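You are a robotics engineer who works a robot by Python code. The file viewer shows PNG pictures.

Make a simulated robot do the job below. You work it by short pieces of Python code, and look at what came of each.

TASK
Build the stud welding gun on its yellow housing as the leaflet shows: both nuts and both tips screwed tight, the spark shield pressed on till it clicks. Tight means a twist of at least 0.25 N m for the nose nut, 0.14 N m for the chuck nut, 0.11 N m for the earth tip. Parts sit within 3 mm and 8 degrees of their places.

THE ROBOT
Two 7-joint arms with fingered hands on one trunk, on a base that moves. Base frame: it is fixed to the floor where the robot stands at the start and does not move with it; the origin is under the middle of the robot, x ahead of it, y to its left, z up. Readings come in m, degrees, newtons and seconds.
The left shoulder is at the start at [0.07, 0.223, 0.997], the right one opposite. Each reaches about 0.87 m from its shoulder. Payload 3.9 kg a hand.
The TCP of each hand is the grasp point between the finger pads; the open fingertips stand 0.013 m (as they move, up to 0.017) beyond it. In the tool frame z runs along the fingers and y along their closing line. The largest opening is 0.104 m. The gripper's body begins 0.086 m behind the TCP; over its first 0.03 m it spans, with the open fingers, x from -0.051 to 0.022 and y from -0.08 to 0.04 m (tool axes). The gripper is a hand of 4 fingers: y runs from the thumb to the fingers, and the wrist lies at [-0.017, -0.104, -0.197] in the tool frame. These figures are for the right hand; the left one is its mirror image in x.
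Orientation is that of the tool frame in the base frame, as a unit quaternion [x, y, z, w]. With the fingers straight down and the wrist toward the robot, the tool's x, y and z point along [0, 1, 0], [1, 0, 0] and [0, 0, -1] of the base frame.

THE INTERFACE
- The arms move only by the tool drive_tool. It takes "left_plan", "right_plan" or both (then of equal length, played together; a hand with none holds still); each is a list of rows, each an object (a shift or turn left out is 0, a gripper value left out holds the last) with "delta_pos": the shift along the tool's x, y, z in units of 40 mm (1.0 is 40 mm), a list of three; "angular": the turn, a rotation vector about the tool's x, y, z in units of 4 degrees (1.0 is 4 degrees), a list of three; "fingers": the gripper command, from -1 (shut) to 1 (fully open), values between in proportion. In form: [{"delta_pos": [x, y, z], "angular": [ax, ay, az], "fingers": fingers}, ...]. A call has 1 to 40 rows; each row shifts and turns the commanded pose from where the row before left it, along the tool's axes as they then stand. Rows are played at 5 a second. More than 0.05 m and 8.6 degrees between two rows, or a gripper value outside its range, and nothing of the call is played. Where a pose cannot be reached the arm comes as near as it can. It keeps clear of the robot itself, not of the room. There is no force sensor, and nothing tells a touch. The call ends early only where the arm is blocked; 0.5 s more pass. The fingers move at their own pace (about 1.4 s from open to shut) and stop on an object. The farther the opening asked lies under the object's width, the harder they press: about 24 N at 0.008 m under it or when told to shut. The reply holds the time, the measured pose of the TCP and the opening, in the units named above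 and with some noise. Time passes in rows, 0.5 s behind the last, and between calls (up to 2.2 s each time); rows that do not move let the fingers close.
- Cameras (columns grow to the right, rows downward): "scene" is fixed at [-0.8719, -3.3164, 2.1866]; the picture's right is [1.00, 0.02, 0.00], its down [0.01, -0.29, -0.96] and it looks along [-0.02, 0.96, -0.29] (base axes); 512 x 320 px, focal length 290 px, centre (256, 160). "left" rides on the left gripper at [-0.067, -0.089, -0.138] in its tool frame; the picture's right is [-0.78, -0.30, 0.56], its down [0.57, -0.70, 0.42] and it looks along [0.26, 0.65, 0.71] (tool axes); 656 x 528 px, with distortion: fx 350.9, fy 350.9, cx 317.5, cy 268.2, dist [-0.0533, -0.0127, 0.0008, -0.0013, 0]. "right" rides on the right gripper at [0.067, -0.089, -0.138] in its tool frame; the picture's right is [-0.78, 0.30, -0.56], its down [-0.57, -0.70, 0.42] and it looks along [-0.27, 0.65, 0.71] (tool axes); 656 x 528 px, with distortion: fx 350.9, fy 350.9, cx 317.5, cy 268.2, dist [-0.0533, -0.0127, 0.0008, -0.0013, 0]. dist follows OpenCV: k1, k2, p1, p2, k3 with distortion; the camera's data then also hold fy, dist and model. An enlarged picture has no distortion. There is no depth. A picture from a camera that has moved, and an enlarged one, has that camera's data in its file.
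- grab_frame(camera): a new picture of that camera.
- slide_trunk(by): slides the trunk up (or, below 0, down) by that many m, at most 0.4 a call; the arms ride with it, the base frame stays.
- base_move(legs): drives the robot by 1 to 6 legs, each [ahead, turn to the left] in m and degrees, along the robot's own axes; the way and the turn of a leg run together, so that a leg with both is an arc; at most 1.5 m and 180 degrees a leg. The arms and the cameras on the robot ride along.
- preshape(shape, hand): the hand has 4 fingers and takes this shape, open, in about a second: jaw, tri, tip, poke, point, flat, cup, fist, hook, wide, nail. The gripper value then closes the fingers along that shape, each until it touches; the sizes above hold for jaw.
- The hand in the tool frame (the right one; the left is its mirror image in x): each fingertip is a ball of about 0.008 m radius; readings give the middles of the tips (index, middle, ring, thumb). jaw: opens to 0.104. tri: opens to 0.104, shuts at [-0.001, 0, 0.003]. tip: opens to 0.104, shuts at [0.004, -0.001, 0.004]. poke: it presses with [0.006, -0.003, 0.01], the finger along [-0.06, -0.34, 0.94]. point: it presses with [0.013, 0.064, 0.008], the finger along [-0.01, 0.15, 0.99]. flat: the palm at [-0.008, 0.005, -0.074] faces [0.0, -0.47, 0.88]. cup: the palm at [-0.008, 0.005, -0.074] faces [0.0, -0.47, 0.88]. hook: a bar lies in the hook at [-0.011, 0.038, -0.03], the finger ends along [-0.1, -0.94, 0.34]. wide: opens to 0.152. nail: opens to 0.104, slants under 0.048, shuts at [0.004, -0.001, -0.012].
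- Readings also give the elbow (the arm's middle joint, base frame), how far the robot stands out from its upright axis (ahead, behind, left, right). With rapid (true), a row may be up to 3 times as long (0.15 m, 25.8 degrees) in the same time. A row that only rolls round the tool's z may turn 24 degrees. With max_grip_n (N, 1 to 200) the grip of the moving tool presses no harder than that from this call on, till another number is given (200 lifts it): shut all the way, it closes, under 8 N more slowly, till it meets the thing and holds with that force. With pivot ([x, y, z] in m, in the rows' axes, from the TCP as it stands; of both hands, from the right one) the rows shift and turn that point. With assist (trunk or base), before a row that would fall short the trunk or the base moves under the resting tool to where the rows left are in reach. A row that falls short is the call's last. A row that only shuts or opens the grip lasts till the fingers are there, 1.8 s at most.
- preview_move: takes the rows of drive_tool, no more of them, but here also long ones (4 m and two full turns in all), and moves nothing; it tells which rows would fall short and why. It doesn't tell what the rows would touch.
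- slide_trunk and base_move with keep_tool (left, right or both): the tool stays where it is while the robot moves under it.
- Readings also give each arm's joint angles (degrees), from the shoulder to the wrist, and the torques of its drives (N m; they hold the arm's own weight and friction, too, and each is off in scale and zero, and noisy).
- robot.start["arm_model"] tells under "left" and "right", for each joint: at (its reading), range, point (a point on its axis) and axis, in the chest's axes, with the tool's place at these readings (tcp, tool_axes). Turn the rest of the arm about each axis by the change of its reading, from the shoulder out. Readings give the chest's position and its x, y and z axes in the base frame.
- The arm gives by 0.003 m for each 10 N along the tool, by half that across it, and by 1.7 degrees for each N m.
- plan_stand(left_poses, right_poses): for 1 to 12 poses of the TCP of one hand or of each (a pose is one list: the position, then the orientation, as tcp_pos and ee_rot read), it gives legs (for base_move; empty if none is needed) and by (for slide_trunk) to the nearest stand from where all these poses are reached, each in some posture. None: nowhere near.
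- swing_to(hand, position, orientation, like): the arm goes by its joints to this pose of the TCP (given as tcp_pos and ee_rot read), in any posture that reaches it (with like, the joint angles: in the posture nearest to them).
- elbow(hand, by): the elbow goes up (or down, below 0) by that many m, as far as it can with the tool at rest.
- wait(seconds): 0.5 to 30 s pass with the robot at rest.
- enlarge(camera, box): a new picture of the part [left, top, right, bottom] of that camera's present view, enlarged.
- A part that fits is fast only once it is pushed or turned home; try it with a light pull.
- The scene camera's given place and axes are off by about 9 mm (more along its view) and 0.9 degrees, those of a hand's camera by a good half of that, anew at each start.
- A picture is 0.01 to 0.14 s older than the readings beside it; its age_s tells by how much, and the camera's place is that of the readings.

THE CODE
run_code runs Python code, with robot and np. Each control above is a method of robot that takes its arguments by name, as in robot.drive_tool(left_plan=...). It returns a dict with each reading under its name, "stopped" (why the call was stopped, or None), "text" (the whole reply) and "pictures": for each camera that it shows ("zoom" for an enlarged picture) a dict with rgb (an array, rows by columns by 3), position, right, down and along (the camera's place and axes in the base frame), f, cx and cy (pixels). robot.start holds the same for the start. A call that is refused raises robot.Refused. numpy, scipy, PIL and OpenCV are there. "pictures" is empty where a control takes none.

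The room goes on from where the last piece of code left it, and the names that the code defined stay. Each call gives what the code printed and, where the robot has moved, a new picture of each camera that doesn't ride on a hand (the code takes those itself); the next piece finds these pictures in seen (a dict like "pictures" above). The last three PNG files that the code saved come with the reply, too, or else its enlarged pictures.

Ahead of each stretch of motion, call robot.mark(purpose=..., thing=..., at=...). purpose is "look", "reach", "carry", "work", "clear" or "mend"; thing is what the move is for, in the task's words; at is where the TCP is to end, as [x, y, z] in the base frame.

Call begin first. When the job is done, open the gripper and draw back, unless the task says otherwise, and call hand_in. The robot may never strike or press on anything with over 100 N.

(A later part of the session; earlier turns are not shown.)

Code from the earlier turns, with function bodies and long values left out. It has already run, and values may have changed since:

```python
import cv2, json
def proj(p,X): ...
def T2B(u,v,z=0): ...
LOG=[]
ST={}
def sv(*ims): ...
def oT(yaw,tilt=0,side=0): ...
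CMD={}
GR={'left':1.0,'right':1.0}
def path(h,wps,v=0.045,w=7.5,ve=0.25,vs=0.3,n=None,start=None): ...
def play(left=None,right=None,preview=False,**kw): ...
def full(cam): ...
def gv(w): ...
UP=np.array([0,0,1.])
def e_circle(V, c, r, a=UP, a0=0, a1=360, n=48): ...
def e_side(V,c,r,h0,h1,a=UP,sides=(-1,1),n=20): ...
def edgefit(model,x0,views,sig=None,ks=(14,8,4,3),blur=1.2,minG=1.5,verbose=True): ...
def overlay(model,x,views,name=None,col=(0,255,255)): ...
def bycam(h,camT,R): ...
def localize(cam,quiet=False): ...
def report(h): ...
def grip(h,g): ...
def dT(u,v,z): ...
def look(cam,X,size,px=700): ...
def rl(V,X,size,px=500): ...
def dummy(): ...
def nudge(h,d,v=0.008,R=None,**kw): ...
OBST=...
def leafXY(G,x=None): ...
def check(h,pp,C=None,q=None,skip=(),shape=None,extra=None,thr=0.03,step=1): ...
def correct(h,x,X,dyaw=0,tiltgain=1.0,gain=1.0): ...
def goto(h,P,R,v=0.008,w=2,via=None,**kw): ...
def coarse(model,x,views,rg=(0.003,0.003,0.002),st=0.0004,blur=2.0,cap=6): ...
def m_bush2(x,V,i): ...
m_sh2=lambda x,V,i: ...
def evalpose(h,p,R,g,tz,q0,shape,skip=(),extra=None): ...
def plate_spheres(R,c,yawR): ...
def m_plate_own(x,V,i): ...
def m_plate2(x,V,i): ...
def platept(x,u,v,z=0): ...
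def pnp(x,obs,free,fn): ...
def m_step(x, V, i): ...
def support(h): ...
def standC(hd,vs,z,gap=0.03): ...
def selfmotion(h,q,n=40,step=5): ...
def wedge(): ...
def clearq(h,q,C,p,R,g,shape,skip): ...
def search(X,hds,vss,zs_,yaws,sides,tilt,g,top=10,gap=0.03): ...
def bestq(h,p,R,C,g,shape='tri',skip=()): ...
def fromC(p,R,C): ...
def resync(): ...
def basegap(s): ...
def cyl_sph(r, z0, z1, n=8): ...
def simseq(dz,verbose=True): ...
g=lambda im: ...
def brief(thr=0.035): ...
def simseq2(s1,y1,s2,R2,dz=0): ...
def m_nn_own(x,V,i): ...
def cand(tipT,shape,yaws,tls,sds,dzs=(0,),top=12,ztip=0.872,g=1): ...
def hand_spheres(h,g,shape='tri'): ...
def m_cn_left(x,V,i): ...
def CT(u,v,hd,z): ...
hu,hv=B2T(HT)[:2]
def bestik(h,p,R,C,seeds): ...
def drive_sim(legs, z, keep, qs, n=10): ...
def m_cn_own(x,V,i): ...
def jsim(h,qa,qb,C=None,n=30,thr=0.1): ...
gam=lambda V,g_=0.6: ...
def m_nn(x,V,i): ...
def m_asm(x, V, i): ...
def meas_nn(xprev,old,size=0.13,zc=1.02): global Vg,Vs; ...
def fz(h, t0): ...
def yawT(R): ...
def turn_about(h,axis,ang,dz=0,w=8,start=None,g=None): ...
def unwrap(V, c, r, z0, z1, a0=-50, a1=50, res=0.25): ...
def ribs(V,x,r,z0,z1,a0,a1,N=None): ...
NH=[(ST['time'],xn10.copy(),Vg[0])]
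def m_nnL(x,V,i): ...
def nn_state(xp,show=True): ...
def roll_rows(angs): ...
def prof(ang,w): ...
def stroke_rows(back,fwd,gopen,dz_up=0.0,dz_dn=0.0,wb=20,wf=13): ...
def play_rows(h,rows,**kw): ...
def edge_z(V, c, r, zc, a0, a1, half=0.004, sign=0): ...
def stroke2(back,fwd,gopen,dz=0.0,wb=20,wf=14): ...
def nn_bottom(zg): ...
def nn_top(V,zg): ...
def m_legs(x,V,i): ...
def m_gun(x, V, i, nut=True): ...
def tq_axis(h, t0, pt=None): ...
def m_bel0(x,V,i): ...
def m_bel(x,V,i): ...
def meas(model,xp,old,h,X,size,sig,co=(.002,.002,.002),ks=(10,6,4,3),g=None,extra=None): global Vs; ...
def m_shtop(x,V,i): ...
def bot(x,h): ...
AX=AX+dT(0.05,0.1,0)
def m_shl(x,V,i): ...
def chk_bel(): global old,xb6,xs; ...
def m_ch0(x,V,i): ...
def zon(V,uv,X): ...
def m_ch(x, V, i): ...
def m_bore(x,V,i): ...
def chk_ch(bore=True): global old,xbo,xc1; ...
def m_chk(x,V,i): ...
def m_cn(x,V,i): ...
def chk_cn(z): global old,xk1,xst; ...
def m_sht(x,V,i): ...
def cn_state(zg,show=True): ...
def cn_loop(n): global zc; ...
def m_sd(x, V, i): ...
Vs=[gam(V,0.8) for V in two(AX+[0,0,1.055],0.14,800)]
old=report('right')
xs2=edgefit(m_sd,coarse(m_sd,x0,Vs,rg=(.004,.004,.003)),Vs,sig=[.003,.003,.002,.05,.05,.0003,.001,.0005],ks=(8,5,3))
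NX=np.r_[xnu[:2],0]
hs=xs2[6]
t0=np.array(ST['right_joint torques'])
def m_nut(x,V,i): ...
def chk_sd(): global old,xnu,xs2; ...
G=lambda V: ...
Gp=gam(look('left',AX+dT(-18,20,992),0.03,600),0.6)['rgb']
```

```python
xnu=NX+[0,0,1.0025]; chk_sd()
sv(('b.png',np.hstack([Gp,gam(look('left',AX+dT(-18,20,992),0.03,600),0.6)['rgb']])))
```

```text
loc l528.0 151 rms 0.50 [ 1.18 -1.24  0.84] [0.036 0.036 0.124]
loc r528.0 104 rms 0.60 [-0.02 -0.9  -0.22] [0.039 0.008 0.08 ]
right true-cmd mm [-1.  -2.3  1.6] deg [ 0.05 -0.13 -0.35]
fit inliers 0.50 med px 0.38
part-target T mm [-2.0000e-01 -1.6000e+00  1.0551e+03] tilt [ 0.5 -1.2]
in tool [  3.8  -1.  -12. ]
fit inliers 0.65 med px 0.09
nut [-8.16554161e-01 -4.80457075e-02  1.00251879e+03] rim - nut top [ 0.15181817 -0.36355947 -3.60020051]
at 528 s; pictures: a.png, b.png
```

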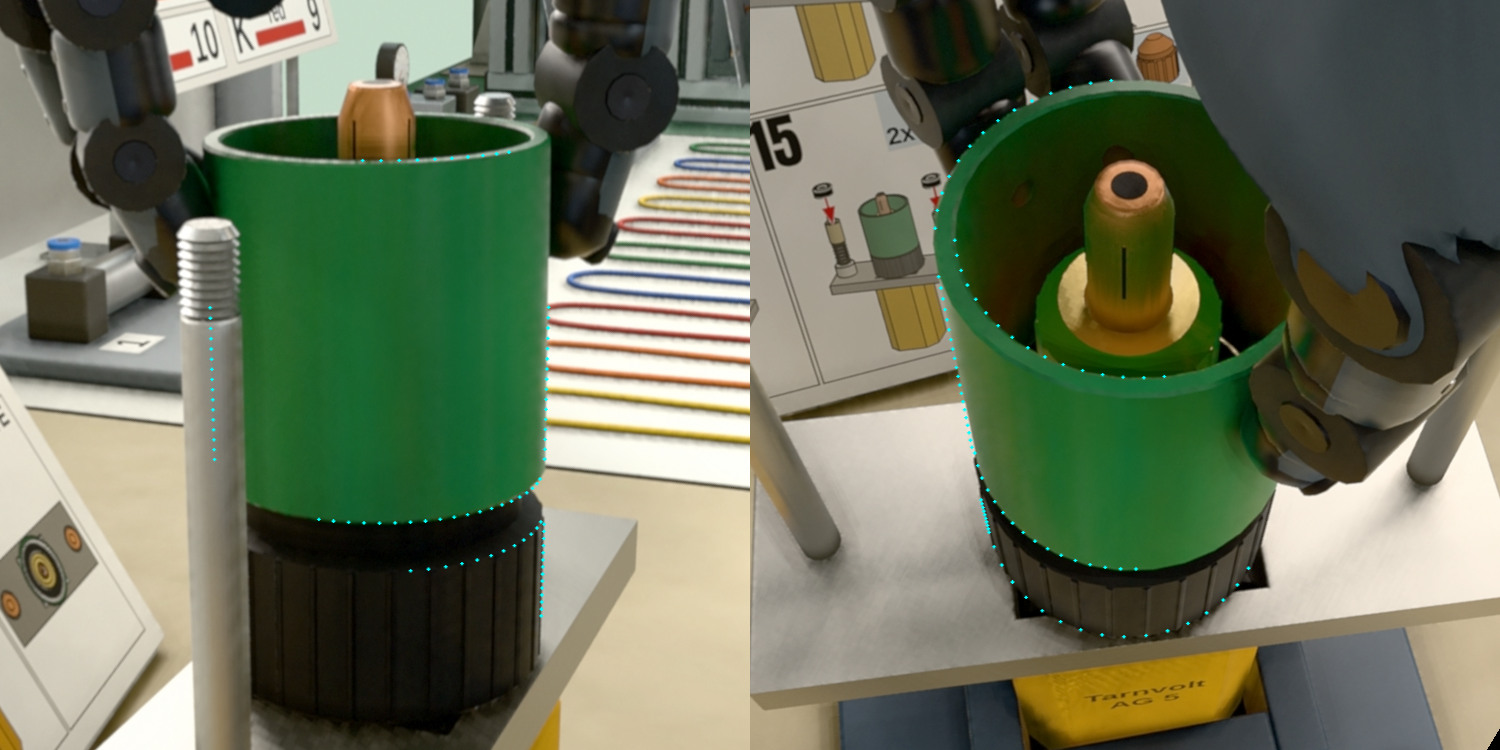

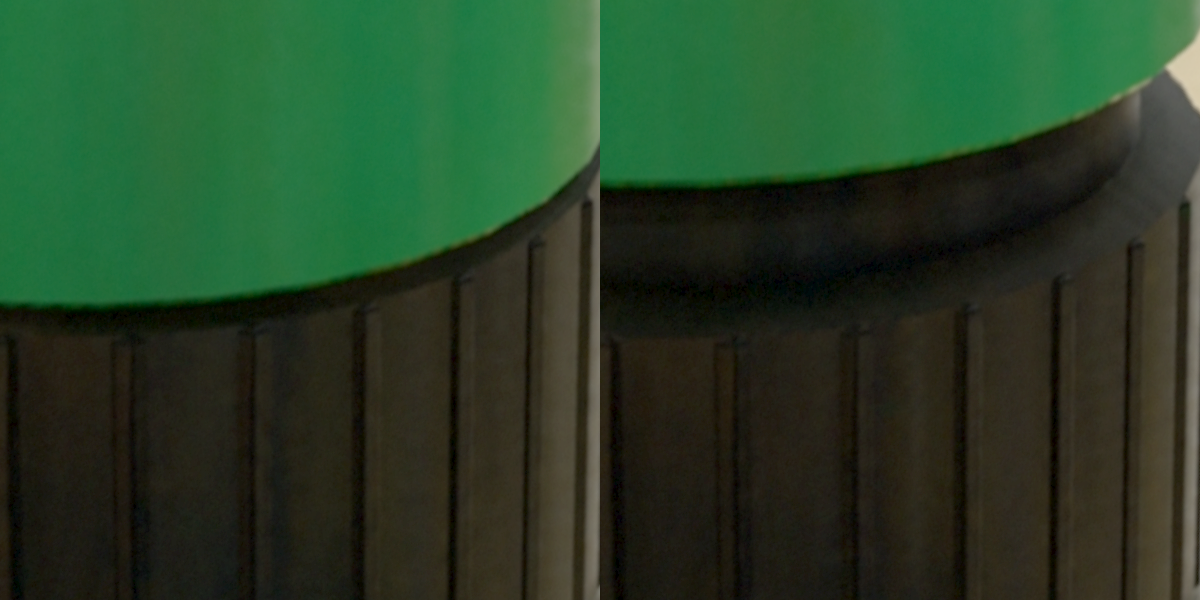

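```python
robot.mark(purpose='mend',thing='spark shield',at=(AX+[0,0,1.036]).tolist())
Pa,R=correct('right',xs2,NX+[0,0,1.0025+0.014+hs],tiltgain=0.8)
goto('right',Pa,R,v=0.008,via=[(CMD['right'][0]+[0,0,0.006],CMD['right'][1])])
print([(L['time'],L['chest position']) for L in LOG[-7:]])
localize('right'); localize('left')
def leafview(cam,gx,gy,w,px=600):
    c=leafXY(np.array([[gx,gy]],float))[0]; V=look(cam,c,w*0.00028*1.5,900); g_=np.stack(np.meshgrid(np.linspace(gx-w/2,gx+w/2,px),np.linspace(gy-w/2,gy+w/2,px)),-1).reshape(-1,2)
    m=proj(V,leafXY(g_)).reshape(px,px,2).astype(np.float32); return cv2.remap(V['rgb'],m[...,0],m[...,1],cv2.INTER_CUBIC)
sv(('a.png',np.hstack([leafview('left',1070,560,300,750),leafview('left',1070,850,300,750)])))
```

```text
right t 529.1 T [ 0.1443 -0.3951  1.0614] err mm [-0.2  1.1  2.3] deg [ 0.24  0.44 -0.47] open 0.0405 q [17.7, 26.0, -57.4, 122.7, 4.8, -79.6, 44.1] elb [-0.12 -0.74  1.16]
[(522.1, [0.5292, 0.0385, 1.4109]), (523.4, [0.5261, 0.0386, 1.4117]), (524.3, [0.5265, 0.0381, 1.4101]), (525.2, [0.525, 0.0379, 1.4103]), (526.3, [0.5245, 0.0383, 1.4101]), (528.0, [0.5282, 0.038, 1.4111]), (529.1, [0.5283, 0.0379, 1.411])]
loc r529.1 95 rms 0.65 [ 0.74  0.13 -0.81] [ 0.079 -0.082  0.02 ]
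loc l529.1 161 rms 0.50 [ 1.11 -1.29  0.9 ] [0.045 0.029 0.132]
at 529 s; pictures: scene, a.png
```

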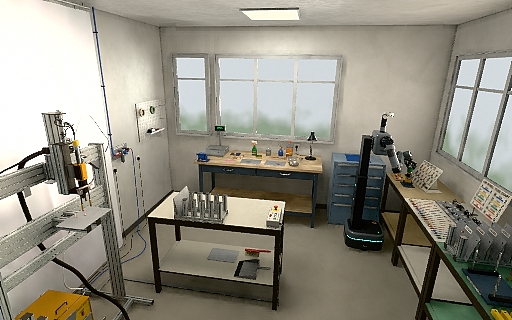

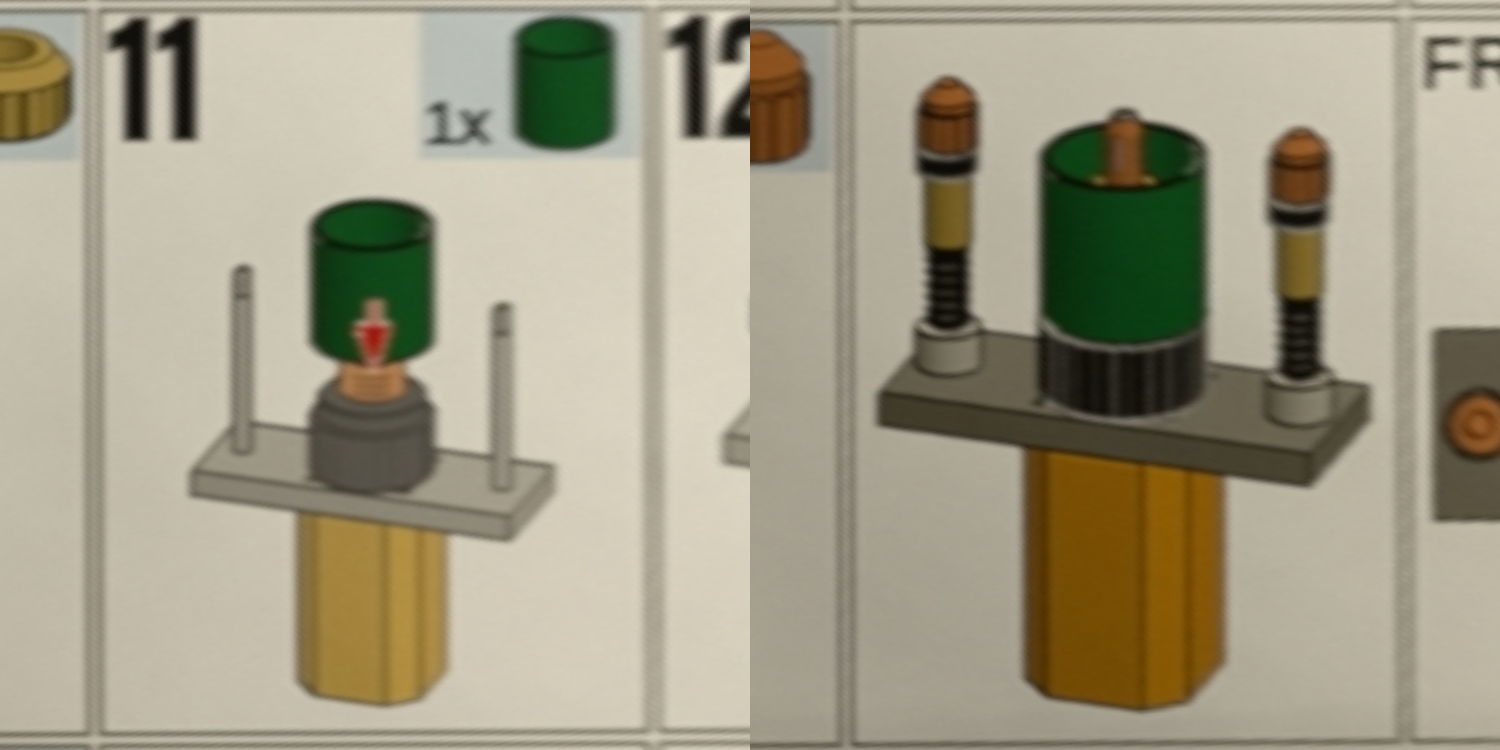

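```python
xnu=NX+[0,0,1.0025]; chk_sd()
a_=gam(look('left',bot(xs2,hs)+dT(-26,-8,0),0.025,600),0.7)['rgb']; b_=gam(look('left',xs2[:3]+dT(-26,-8,0),0.025,600),0.7)['rgb']; c_=gam(look('right',xs2[:3]+dT(10,0,-25),0.08,600),0.5)['rgb']
sv(('b.png',np.hstack([a_,b_,c_])))
```

```text
right true-cmd mm [ 0.1 -0.7  1.3] deg [ 0.26  0.19 -0.34]
fit inliers 0.42 med px 0.41
part-target T mm [-2.0000e-01  1.7000e+00  1.0726e+03] tilt [0.2 0.4]
in tool [  4.   -1.2 -12.1]
fit inliers 0.73 med px 0.14
nut [-7.93840603e-01 -2.30359709e-01  1.00261614e+03] rim - nut top [ 0.44229056  1.62048181 13.79816271]
at 529 s; pictures: a.png, b.png
```

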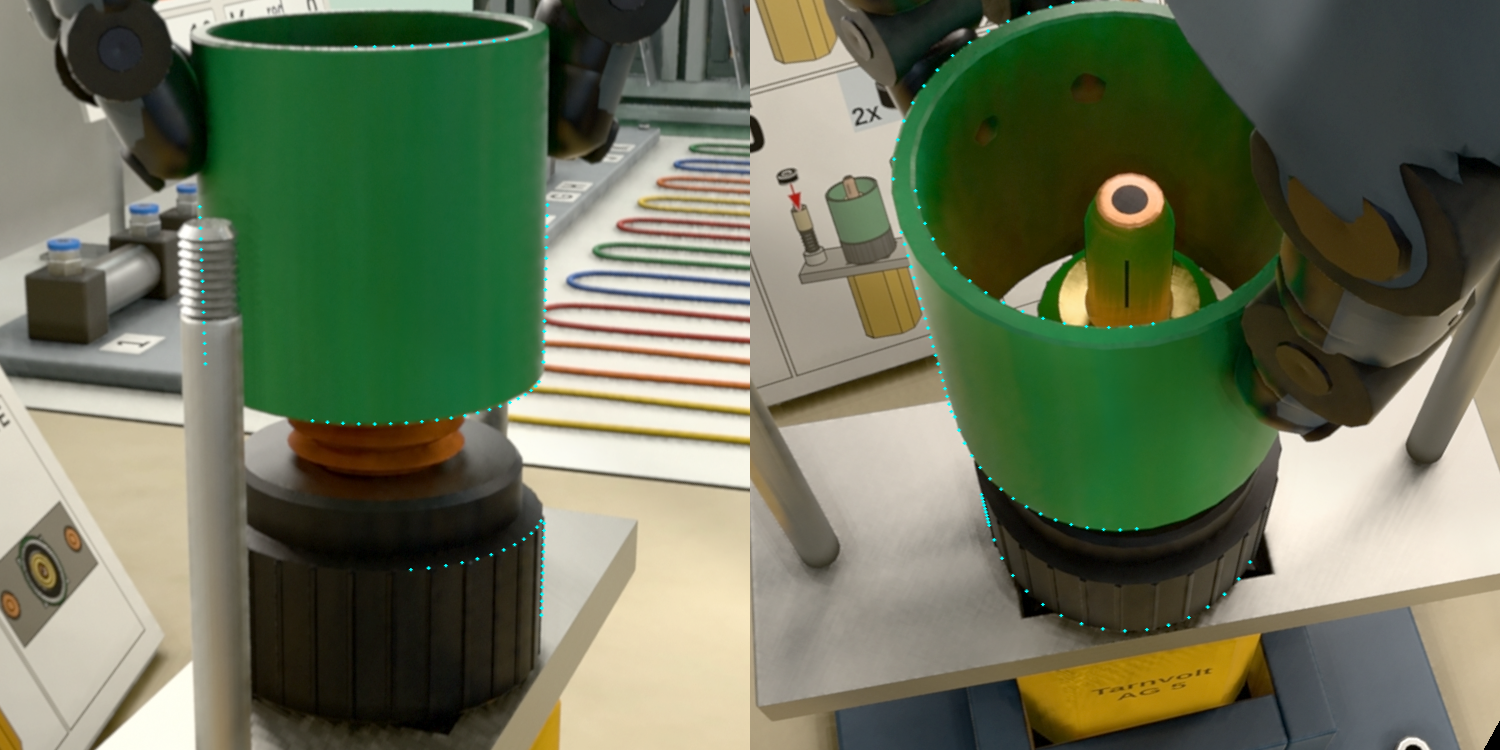

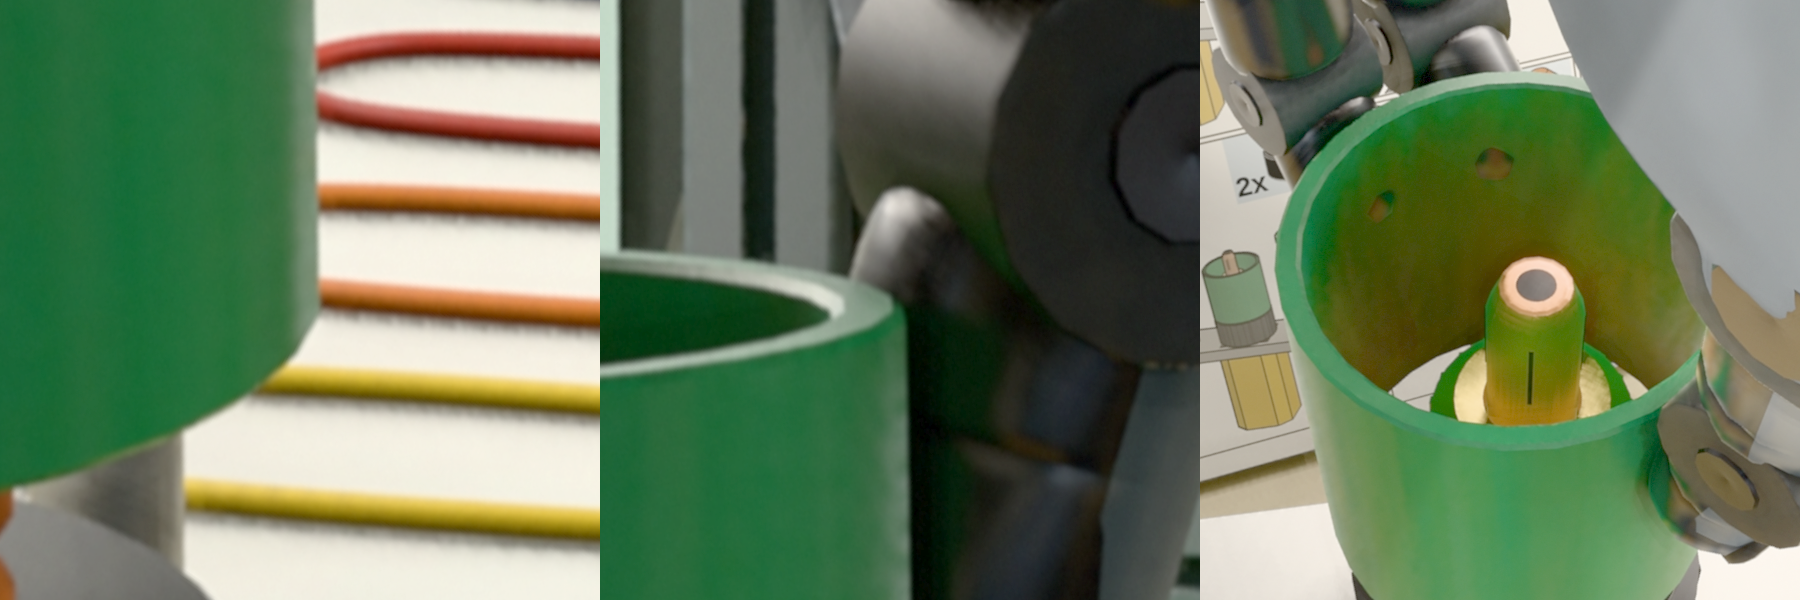

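```python
NX=AX+dT(-0.8,-0.15,0)
Pa,R=correct('right',xs2,NX+[0,0,1.0025+0.009+hs],tiltgain=0.8); Pb,_=correct('right',xs2,NX+[0,0,1.0025-0.0045+hs],tiltgain=0.8)
goto('right',Pb,R,v=0.005,via=[(Pa,R)]); t0=np.array(ST['right_joint torques']); dummy()
```

```text
right t 530.5 T [ 0.1453 -0.3983  1.0452] err mm [ 1.1 -0.5  4.5] deg [ 0.11 -0.34 -0.57] open 0.0405 q [16.1, 26.7, -58.3, 121.3, 2.7, -76.2, 44.4] elb [-0.13 -0.74  1.16]
at 530 s; pictures: scene, n.png
```

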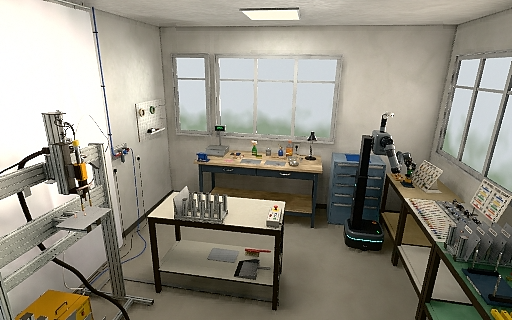

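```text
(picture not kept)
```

```python
xnu=NX+[0,0,1.0025]; chk_sd()
```

```text
loc l530.5 147 rms 0.53 [ 0.36 -1.11  0.6 ] [0.076 0.023 0.02 ]
loc r530.5 98 rms 0.66 [0.06 0.42 0.94] [-0.015 -0.117  0.044]
right true-cmd mm [-0.3 -1.9  4.1] deg [ 0.11 -0.43 -0.4 ]
fit inliers 0.54 med px 0.34
part-target T mm [-8.0000e-01 -2.8000e+00  1.0572e+03] tilt [-0.2 -2. ]
in tool [  2.6  -1.4 -12.4]
fit inliers 0.79 med px 0.08
nut [-7.75008315e-01 -7.86648014e-02  1.00253134e+03] rim - nut top [ 0.19111427 -0.76910936 -1.51398571]
at 530 s; pictures: a.png
```

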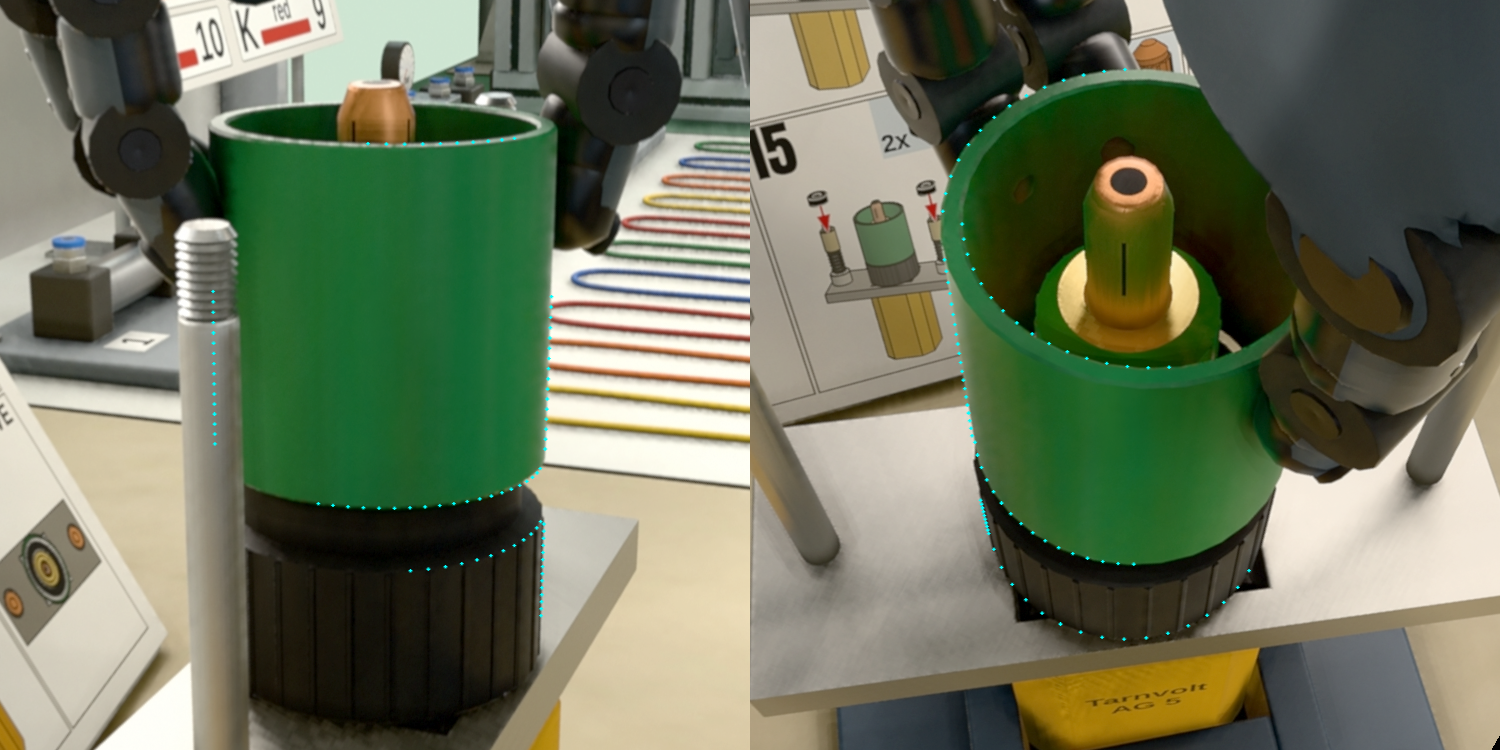

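```python
P0,R=CMD['right']
play(right=[(P0+dT(0,0.8,1.2),R,-1),(P0+dT(0,1.7,1.2),R,-1),(P0+dT(0,1.7,0),R,-1)]); dummy()
```

```text
right t 531.3 T [ 0.1446 -0.3956  1.0396] err mm [ 0.6  0.6 -1.1] deg [-0.02  0.05 -0.4 ] open 0.0406 q [16.1, 26.4, -58.6, 120.7, 2.6, -76.1, 44.5] elb [-0.13 -0.74  1.16]
at 531 s; pictures: scene, n.png
```

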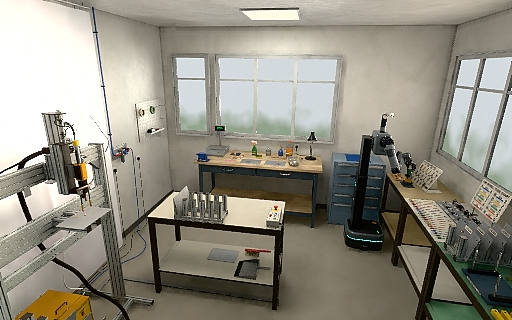

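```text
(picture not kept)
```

```python
xnu=NX+[0,0,1.0025]; chk_sd(); print(ST['right_joint torques'])
```

```text
loc l531.3 150 rms 0.54 [ 0.28 -0.42  0.74] [ 0.049 -0.045  0.097]
loc r531.3 90 rms 0.60 [ 0.12 -0.65  0.52] [-0.001 -0.018  0.02 ]
right true-cmd mm [-0.2 -0.9 -0.1] deg [-0.04 -0.09 -0.33]
fit inliers 0.59 med px 0.44
part-target T mm [-2.0000e-01  7.0000e-01  1.0521e+03] tilt [0.4 0.1]
in tool [  3.   -0.5 -11.5]
fit inliers 0.67 med px 0.08
nut [-7.66010197e-01 -1.89299510e-01  1.00261385e+03] rim - nut top [ 0.18641306  0.78952717 -6.71255221]
[8.97, -0.32, 6.33, 9.61, -1.26, 0.44, -0.03]
at 531 s; pictures: a.png
```

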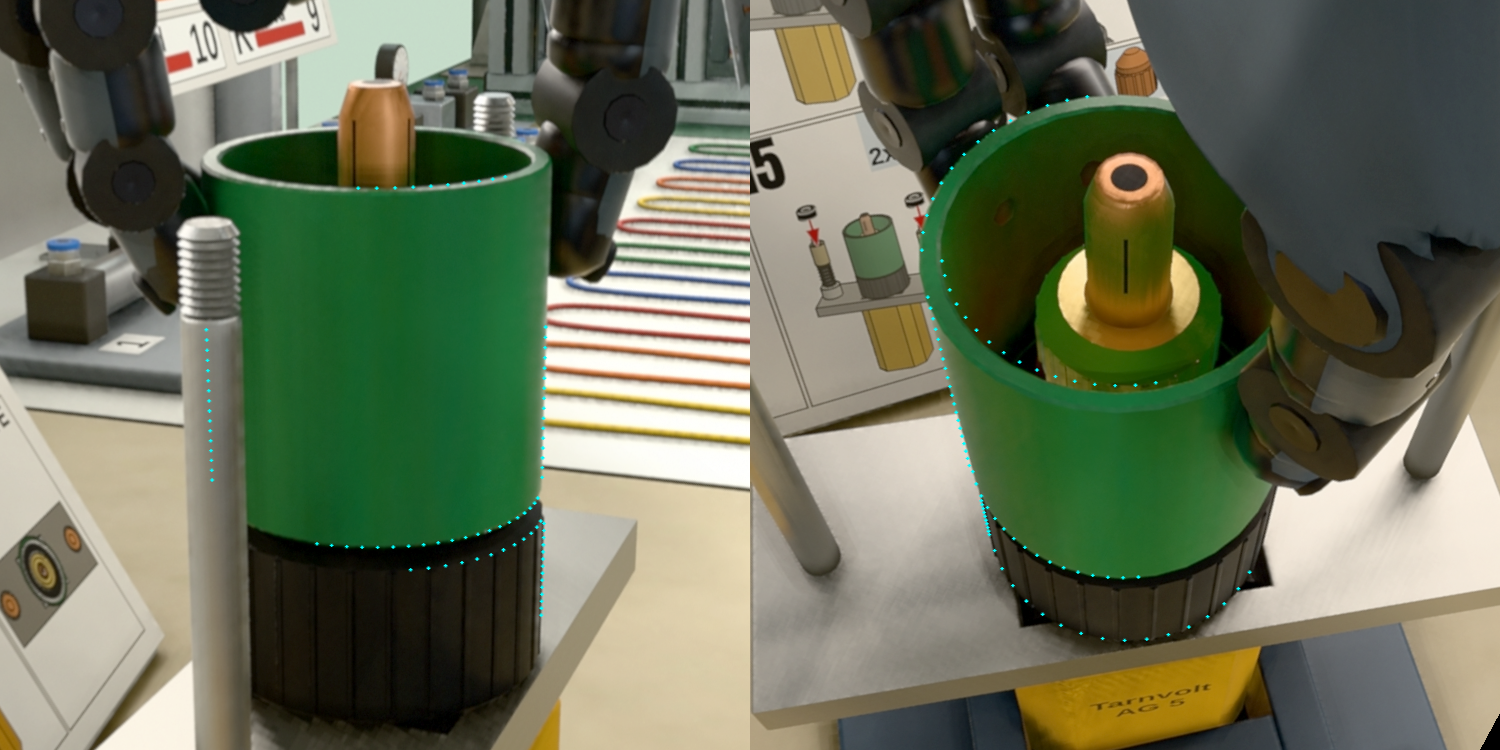

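```python
robot.mark(purpose='work',thing='spark shield',at=(AX+[0,0,1.036]).tolist()); t0=np.array(ST['right_joint torques']); pressed=0
for d in(11,8,6):
    nudge('right',dT(0,-0.6 if pressed==0 else 0,-d),v=0.004); pressed+=d; print('F',fz('right',t0)); xnu=NX+[0,0,1.0025]
    xs2,old=meas(m_sd,xs2,old,'right',AX+[0,0,1.015],0.125,[.003,.003,.002,.05,.05,0,0,0],co=(.0015,.0015,.002),g=0.75,ks=(8,5,3))
    if xs2[2]<1.0487: break
sv(('b.png',gam(look('left',AX+dT(-18,20,992),0.03,600),0.6)['rgb']))
```

```text
right t 532.8 T [ 0.1453 -0.3973  1.0373] err mm [ 1.2 -0.6  7.6] deg [ 0.2  -0.41 -0.48] open 0.0412 q [16.3, 27.1, -59.1, 120.1, 2.5, -74.7, 45.2] elb [-0.13 -0.75  1.16]
F [-1.8 -2.4 12.7]
loc l532.8 148 rms 0.53 [ 0.55 -1.73 -0.11] [ 0.116  0.013 -0.05 ]
loc r532.8 104 rms 0.62 [ 0.16  0.49 -0.87] [0.069 0.012 0.034]
right true-cmd mm [-0.3 -1.5  6.9] deg [ 0.15 -0.44 -0.34]
fit inliers 0.55 med px 0.40
part-target T mm [-1.2000e+00 -4.0000e-01  1.0493e+03] tilt [-0.6 -0.5]
in tool [  3.6  -1.3 -12.7]
right t 533.7 T [ 0.1433 -0.398   1.0359] err mm [-0.9 -1.  14.2] deg [ 0.25 -0.73 -0.48] open 0.0414 q [16.2, 27.1, -59.2, 119.9, 2.1, -74.3, 45.4] elb [-0.13 -0.74  1.16]
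F [-1.9 -4.6 24.7]
loc l533.7 155 rms 0.49 [ 0.86 -0.56  0.08] [ 0.107  0.006 -0.034]
loc r533.7 99 rms 0.65 [ 1.58  0.29 -0.43] [ 0.086 -0.004 -0.013]
right true-cmd mm [-0.2 -1.2 14.1] deg [ 0.21 -0.75 -0.45]
fit inliers 0.59 med px 0.46
part-target T mm [-1.1000e+00 -3.0000e-01  1.0494e+03] tilt [-0.6 -0.5]
in tool [  3.4  -1.4 -13.5]
right t 534.7 T [ 0.1444 -0.3979  1.0338] err mm [ 0.2 -1.1 18.1] deg [ 0.29 -1.05 -0.57] open 0.0421 q [16.0, 27.0, -59.3, 119.5, 1.5, -73.6, 45.5] elb [-0.13 -0.74  1.16]
F [-2.6 -6.3 32.3]
loc l534.7 150 rms 0.48 [ 1.08 -1.27  0.04] [0.035 0.064 0.028]
loc r534.7 91 rms 0.59 [ 0.71 -0.92 -0.11] [0.084 0.047 0.022]
right true-cmd mm [ 0.2 -1.  18.1] deg [ 0.32 -1.21 -0.49]
fit inliers 0.52 med px 0.47
part-target T mm [-1.2000e+00 -4.0000e-01  1.0493e+03] tilt [-0.6 -0.5]
in tool [  3.2  -1.7 -15.5]
at 535 s; pictures: scene, a.png, b.png
```

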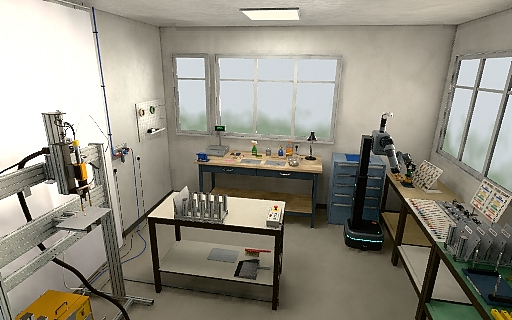

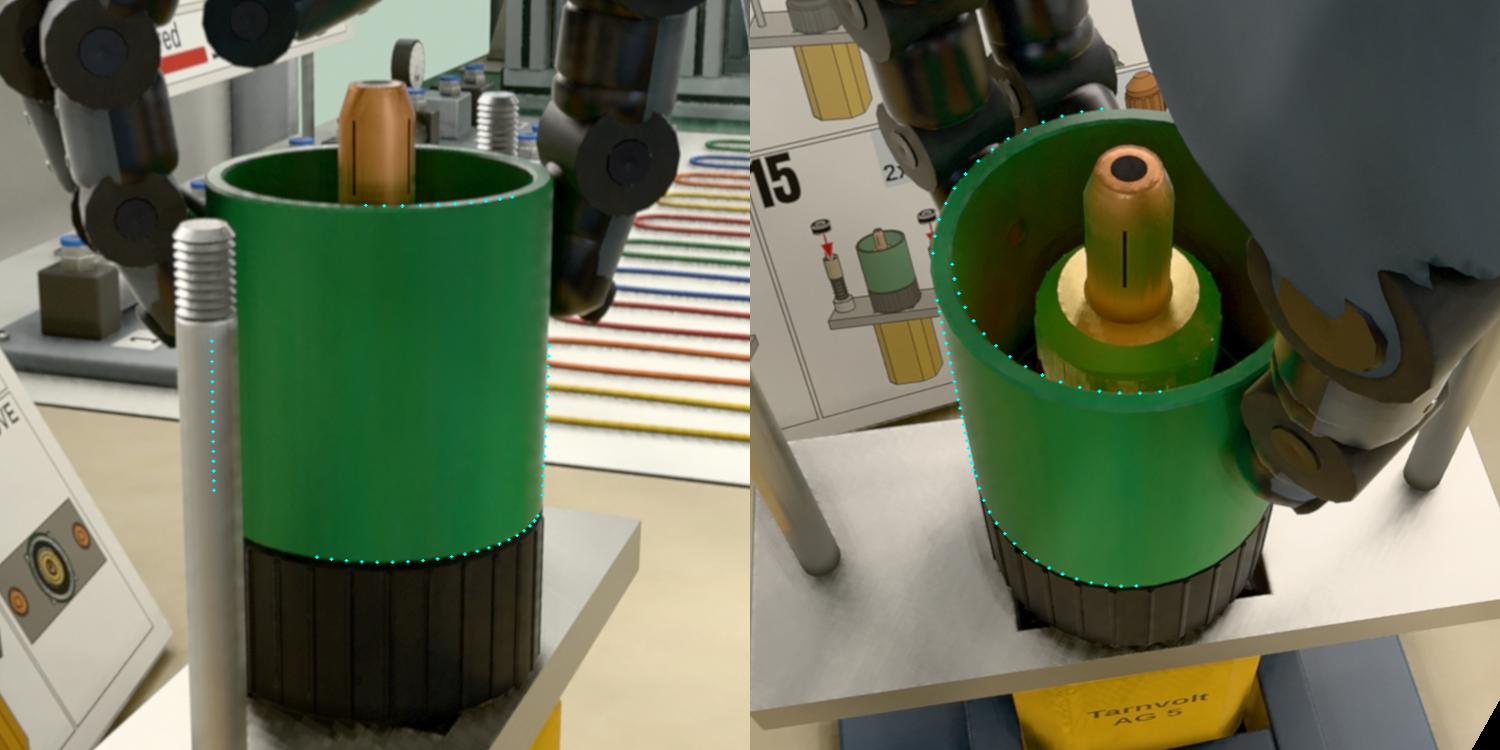

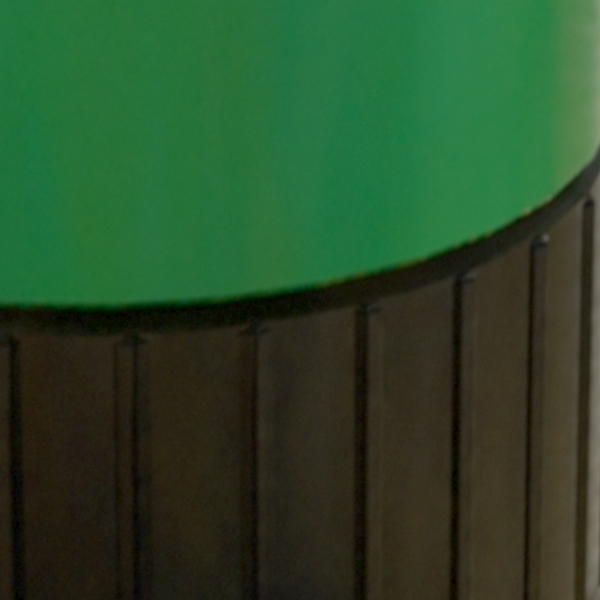

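```python
nudge('right',dT(0,0,22.4),v=0.006); print('F',fz('right',t0)); dummy()
```

```text
right t 536.1 T [ 0.1447 -0.3973  1.0356] err mm [ 0.6 -0.5 -2.5] deg [ 0.09 -0.18 -0.31] open 0.0408 q [16.0, 27.1, -59.1, 120.5, 2.2, -75.1, 45.1] elb [-0.13 -0.74  1.16]
F [ 3.2  1.5 -4.3]
at 536 s; pictures: scene, n.png
```

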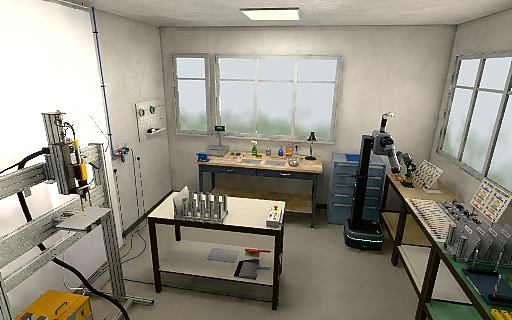

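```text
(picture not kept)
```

```python
xs2,old=meas(m_sd,xs2,old,'right',AX+[0,0,1.015],0.125,[.003,.003,.002,.05,.05,0,0,0],co=(.0015,.0015,.003),g=0.75,ks=(8,5,3))
sv(('b.png',gam(look('left',AX+dT(-18,20,992),0.03,600),0.6)['rgb']))
```

```text
loc l536.1 155 rms 0.50 [ 0.27 -1.93 -0.25] [ 0.004 -0.093  0.009]
loc r536.1 97 rms 0.66 [-0.31  0.05 -0.37] [ 0.017 -0.029 -0.002]
right true-cmd mm [-0.2 -1.5 -2.2] deg [-0.   -0.29 -0.38]
fit inliers 0.58 med px 0.41
part-target T mm [-1.1000e+00 -3.0000e-01  1.0494e+03] tilt [-0.5 -0.4]
in tool [  3.6  -1.3 -13.5]
at 536 s; pictures: a.png, b.png
```

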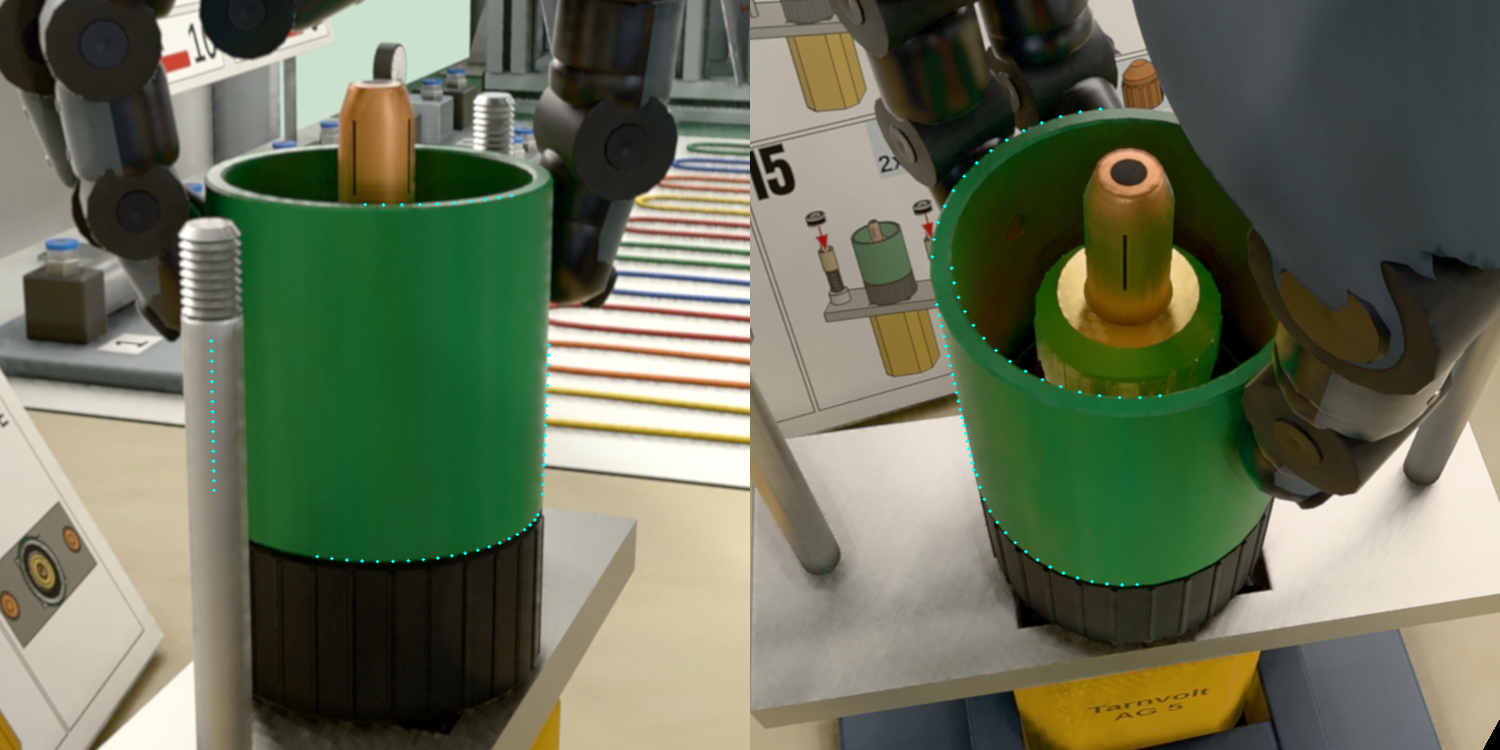

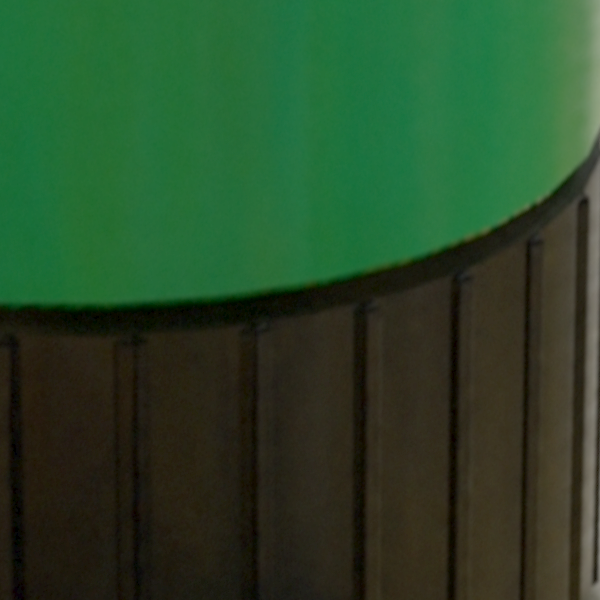

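```python
V=NH[-3][2]; print(NH[-3][0])
def prof_view(V,side,zc,r=0.026,size=0.02,px=600):
    e=V['position']-NX; e[2]=0; e/=np.linalg.norm(e); t=np.cross(UP,e); return gam(rl(V,NX+t*side*r+[0,0,zc],size,px),0.5)
Vq=[x for x in NH if abs(x[0]-335.7)<0.1][0][2]
W=gam(rl(Vq,NX+[0,0,0.995],0.07,1000),0.45); c=T2B(0.1424,-0.396)
def m_sho(x,V,i):
    c=np.r_[x[:2],0]
    return [e_circle(V,c+UP*x[2],0.023,UP,-10,170,30),e_circle(V,c+UP*x[3],0.024,UP,20,85,20),e_circle(V,c+UP*x[4],x[5],UP,-15,115,30),e_circle(V,c+UP*(x[2]-0.001),0.024,UP,-10,70,16)]+e_side(V,c,0.024,0.994,1.0,sides=(1,),n=8)+e_side(V,c,x[5],0.97,0.989,n=8)
xsho=edgefit(m_sho,np.r_[c[:2],1.0025,0.9925,0.9917,0.028],[W],sig=[.001,.0003,.001,.001,.001,.0003],ks=(12,8,5),minG=0.4); print(xsho[2:]*1000)
sv(('a.png',W['rgb']),('b.png',overlay(m_sho,xsho,[W])))
```

```text
335.7
fit inliers 0.47 med px 0.60
[1002.05171794  992.83547602  992.28149569   28.0166866 ]
at 536 s; pictures: a.png, b.png
```

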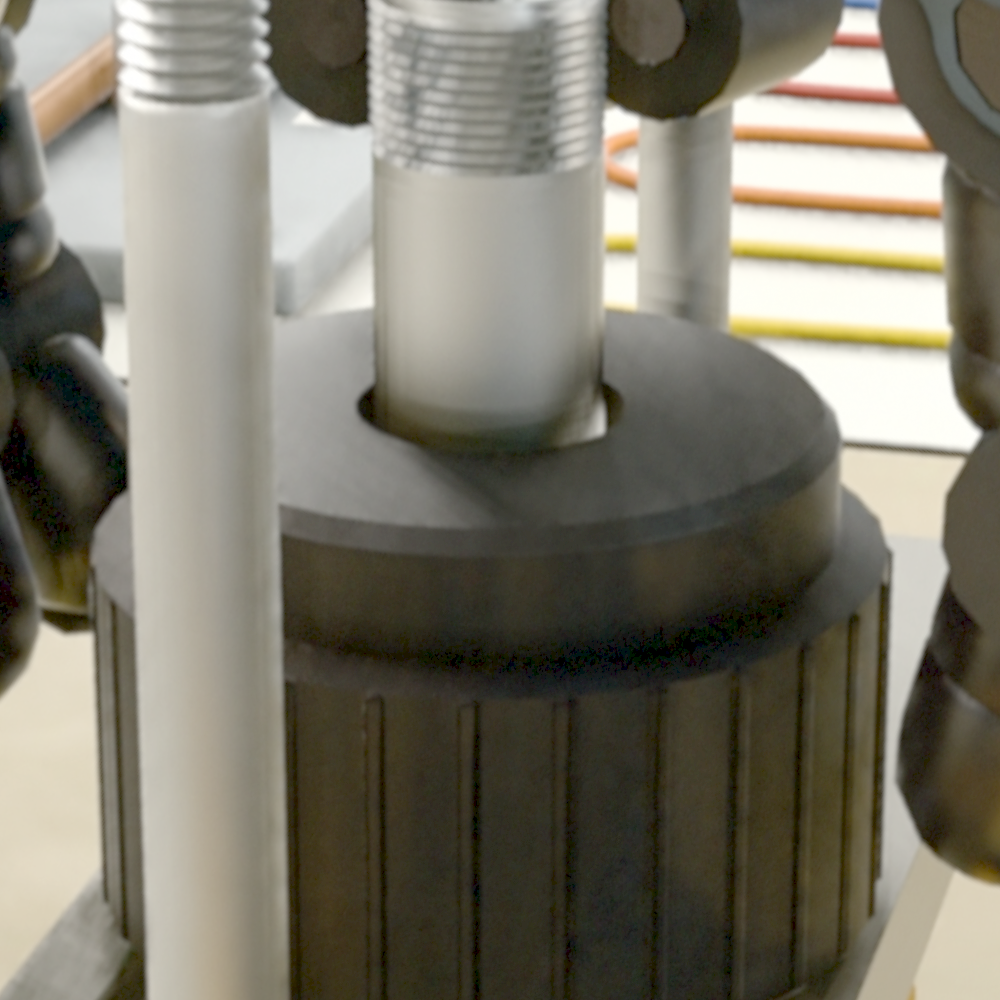

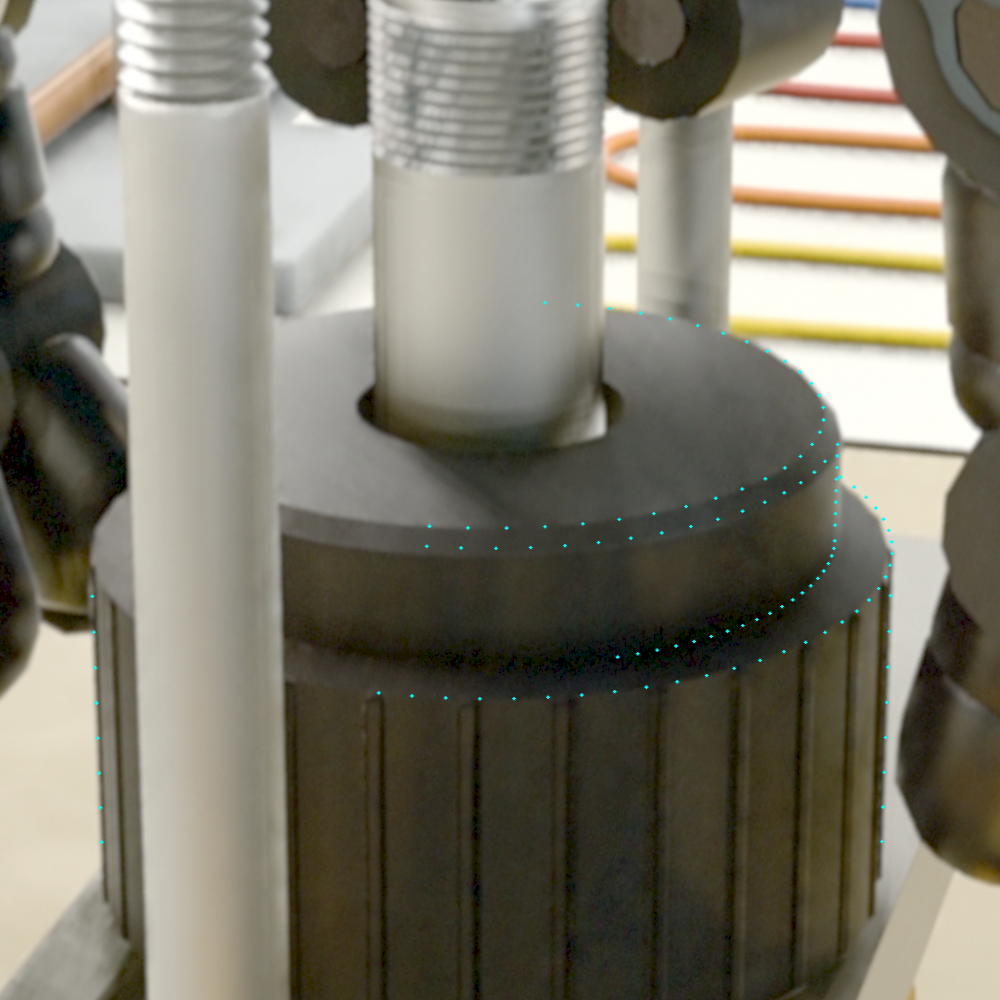

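```python
OBST['shield']=('c',hu,hv,0.028,1.0495)
OBSR3=bycam('right',(0.055,-0.665,1.10),oT(58,36))
P0,R=CMD['right']; GRs=GR['right']; GR['right']=gv(0.068)
ppr=path('right',[(P0+dT(0,0,30),R),(P0+dT(10,-30,55),oT(30,4)),(T2B(0.18,-0.51,1.085),oT(44,20),gv(0.05)),OBSR3+(gv(0.04),)],v=0.04); GR['right']=GRs; check('right',ppr,thr=0.04)
I1=T2B(0.108,-0.215,0.875)
ppl=path('left',[(T2B(0.14,-0.21,0.99),oT(-28,12)),(I1+dT(0,0,62),oT(-12)),(I1+dT(0,0,45),oT(-12),gv(0.04))],v=0.04,n=len(ppr)); check('left',ppl,thr=0.06)
robot.mark(purpose='clear',thing='spark shield',at=OBSR3[0].tolist())
play(right=grip('right',gv(0.068)),max_grip_n=14)
robot.mark(purpose='reach',thing='white insulator',at=I1.tolist())
r=play(left=ppl,right=ppr,preview=True)
if 'fall short' not in r['text']: play(left=ppl,right=ppr)
```

```text
right 10 rows; ik True jmargin 12 q [ 38.  79. -86. 114.  48.  24.   8.] elb [-0.12 -0.91  1.36] {'shaft': (27, 0, 'hand11'), 'legL': (38, 0, 'hand0'), 'legR': (25, 3, 'hand11'), 'nose': (35, 0, 'hand11'), 'bel': (29, 0, 'hand11'), 'chuck': (26, 0, 'hand11'), 'cn': (18, 0, 'hand11'), 'shield': (4, 0, 'hand11')}
left 11 rows; ik True jmargin 20 q [  9.  70. -70. 119. -13. -43.  86.] elb [-0.16  0.07  1.29] {'table': (56, 10, 'hand0'), 'board': (12, 10, 'hand0')}
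right t 537.5 T [ 0.1435 -0.3979  1.0381] err mm [-0.7 -1.   0. ] deg [ 0.07 -0.02 -0.4 ] open 0.0702 q [16.2, 27.0, -59.0, 120.6, 2.6, -75.5, 45.0] elb [-0.13 -0.74  1.16]
11 every row is in reach
left fingertips at the last pose, as now bent (base frame): [[0.975, 0.152, 0.916], [0.983, 0.17, 0.916], [0.957, 0.201, 0.974], [0.927, 0.181, 0.917]]
right fingertips at the last pose, as now bent (base frame): [[0.994, -0.161, 1.063], [1.01, -0.176, 1.063], [0.975, -0.244, 1.082], [0.956, -0.22, 1.013]]
left t 540.3 T [ 0.1103 -0.2144  0.9186] err mm [ 2.4  0.2 -1.4] deg [-0.12 -0.22  0.06] open 0.0396 q [6.9, 69.6, -67.8, 118.6, -12.9, -42.1, 84.7] elb [-0.17  0.07  1.29]
right t 540.3 T [ 0.1943 -0.5732  1.04  ] err mm [ 0.7 -1.8 -1. ] deg [-0.05  0.23 -0.55] open 0.0395 q [33.4, 77.8, -80.7, 113.3, 45.1, 22.4, 10.2] elb [-0.13 -0.91  1.35]
at 540 s; pictures: scene
```

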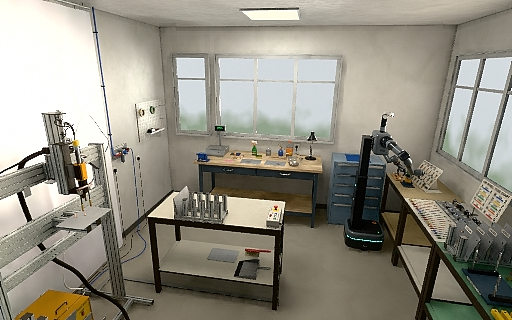

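```python
localize('left'); localize('right'); report('left')
BL=look('left',T2B(0.11,-0.17,0.868),0.2,900); BR=look('right',T2B(0.10,-0.13,0.87),0.2,900); Vg_=gam(look('right',AX+[0,0,1.01],0.17,700),0.8)
sv(('a.png',np.hstack([BL['rgb'],BR['rgb']])),('b.png',np.hstack([Vg_['rgb'],cv2.resize(full('left')['rgb'],(870,700))])))
```

```text
loc l540.3 125 rms 0.46 [ 0.02 -0.02 -0.07] [-0.045  0.04   0.024]
loc r540.3 153 rms 0.39 [0.82 0.89 0.02] [0.042 0.028 0.003]
left true-cmd mm [ 2.   1.7 -0.3] deg [-0.07 -0.2   0.07]
at 540 s; pictures: a.png, b.png
```

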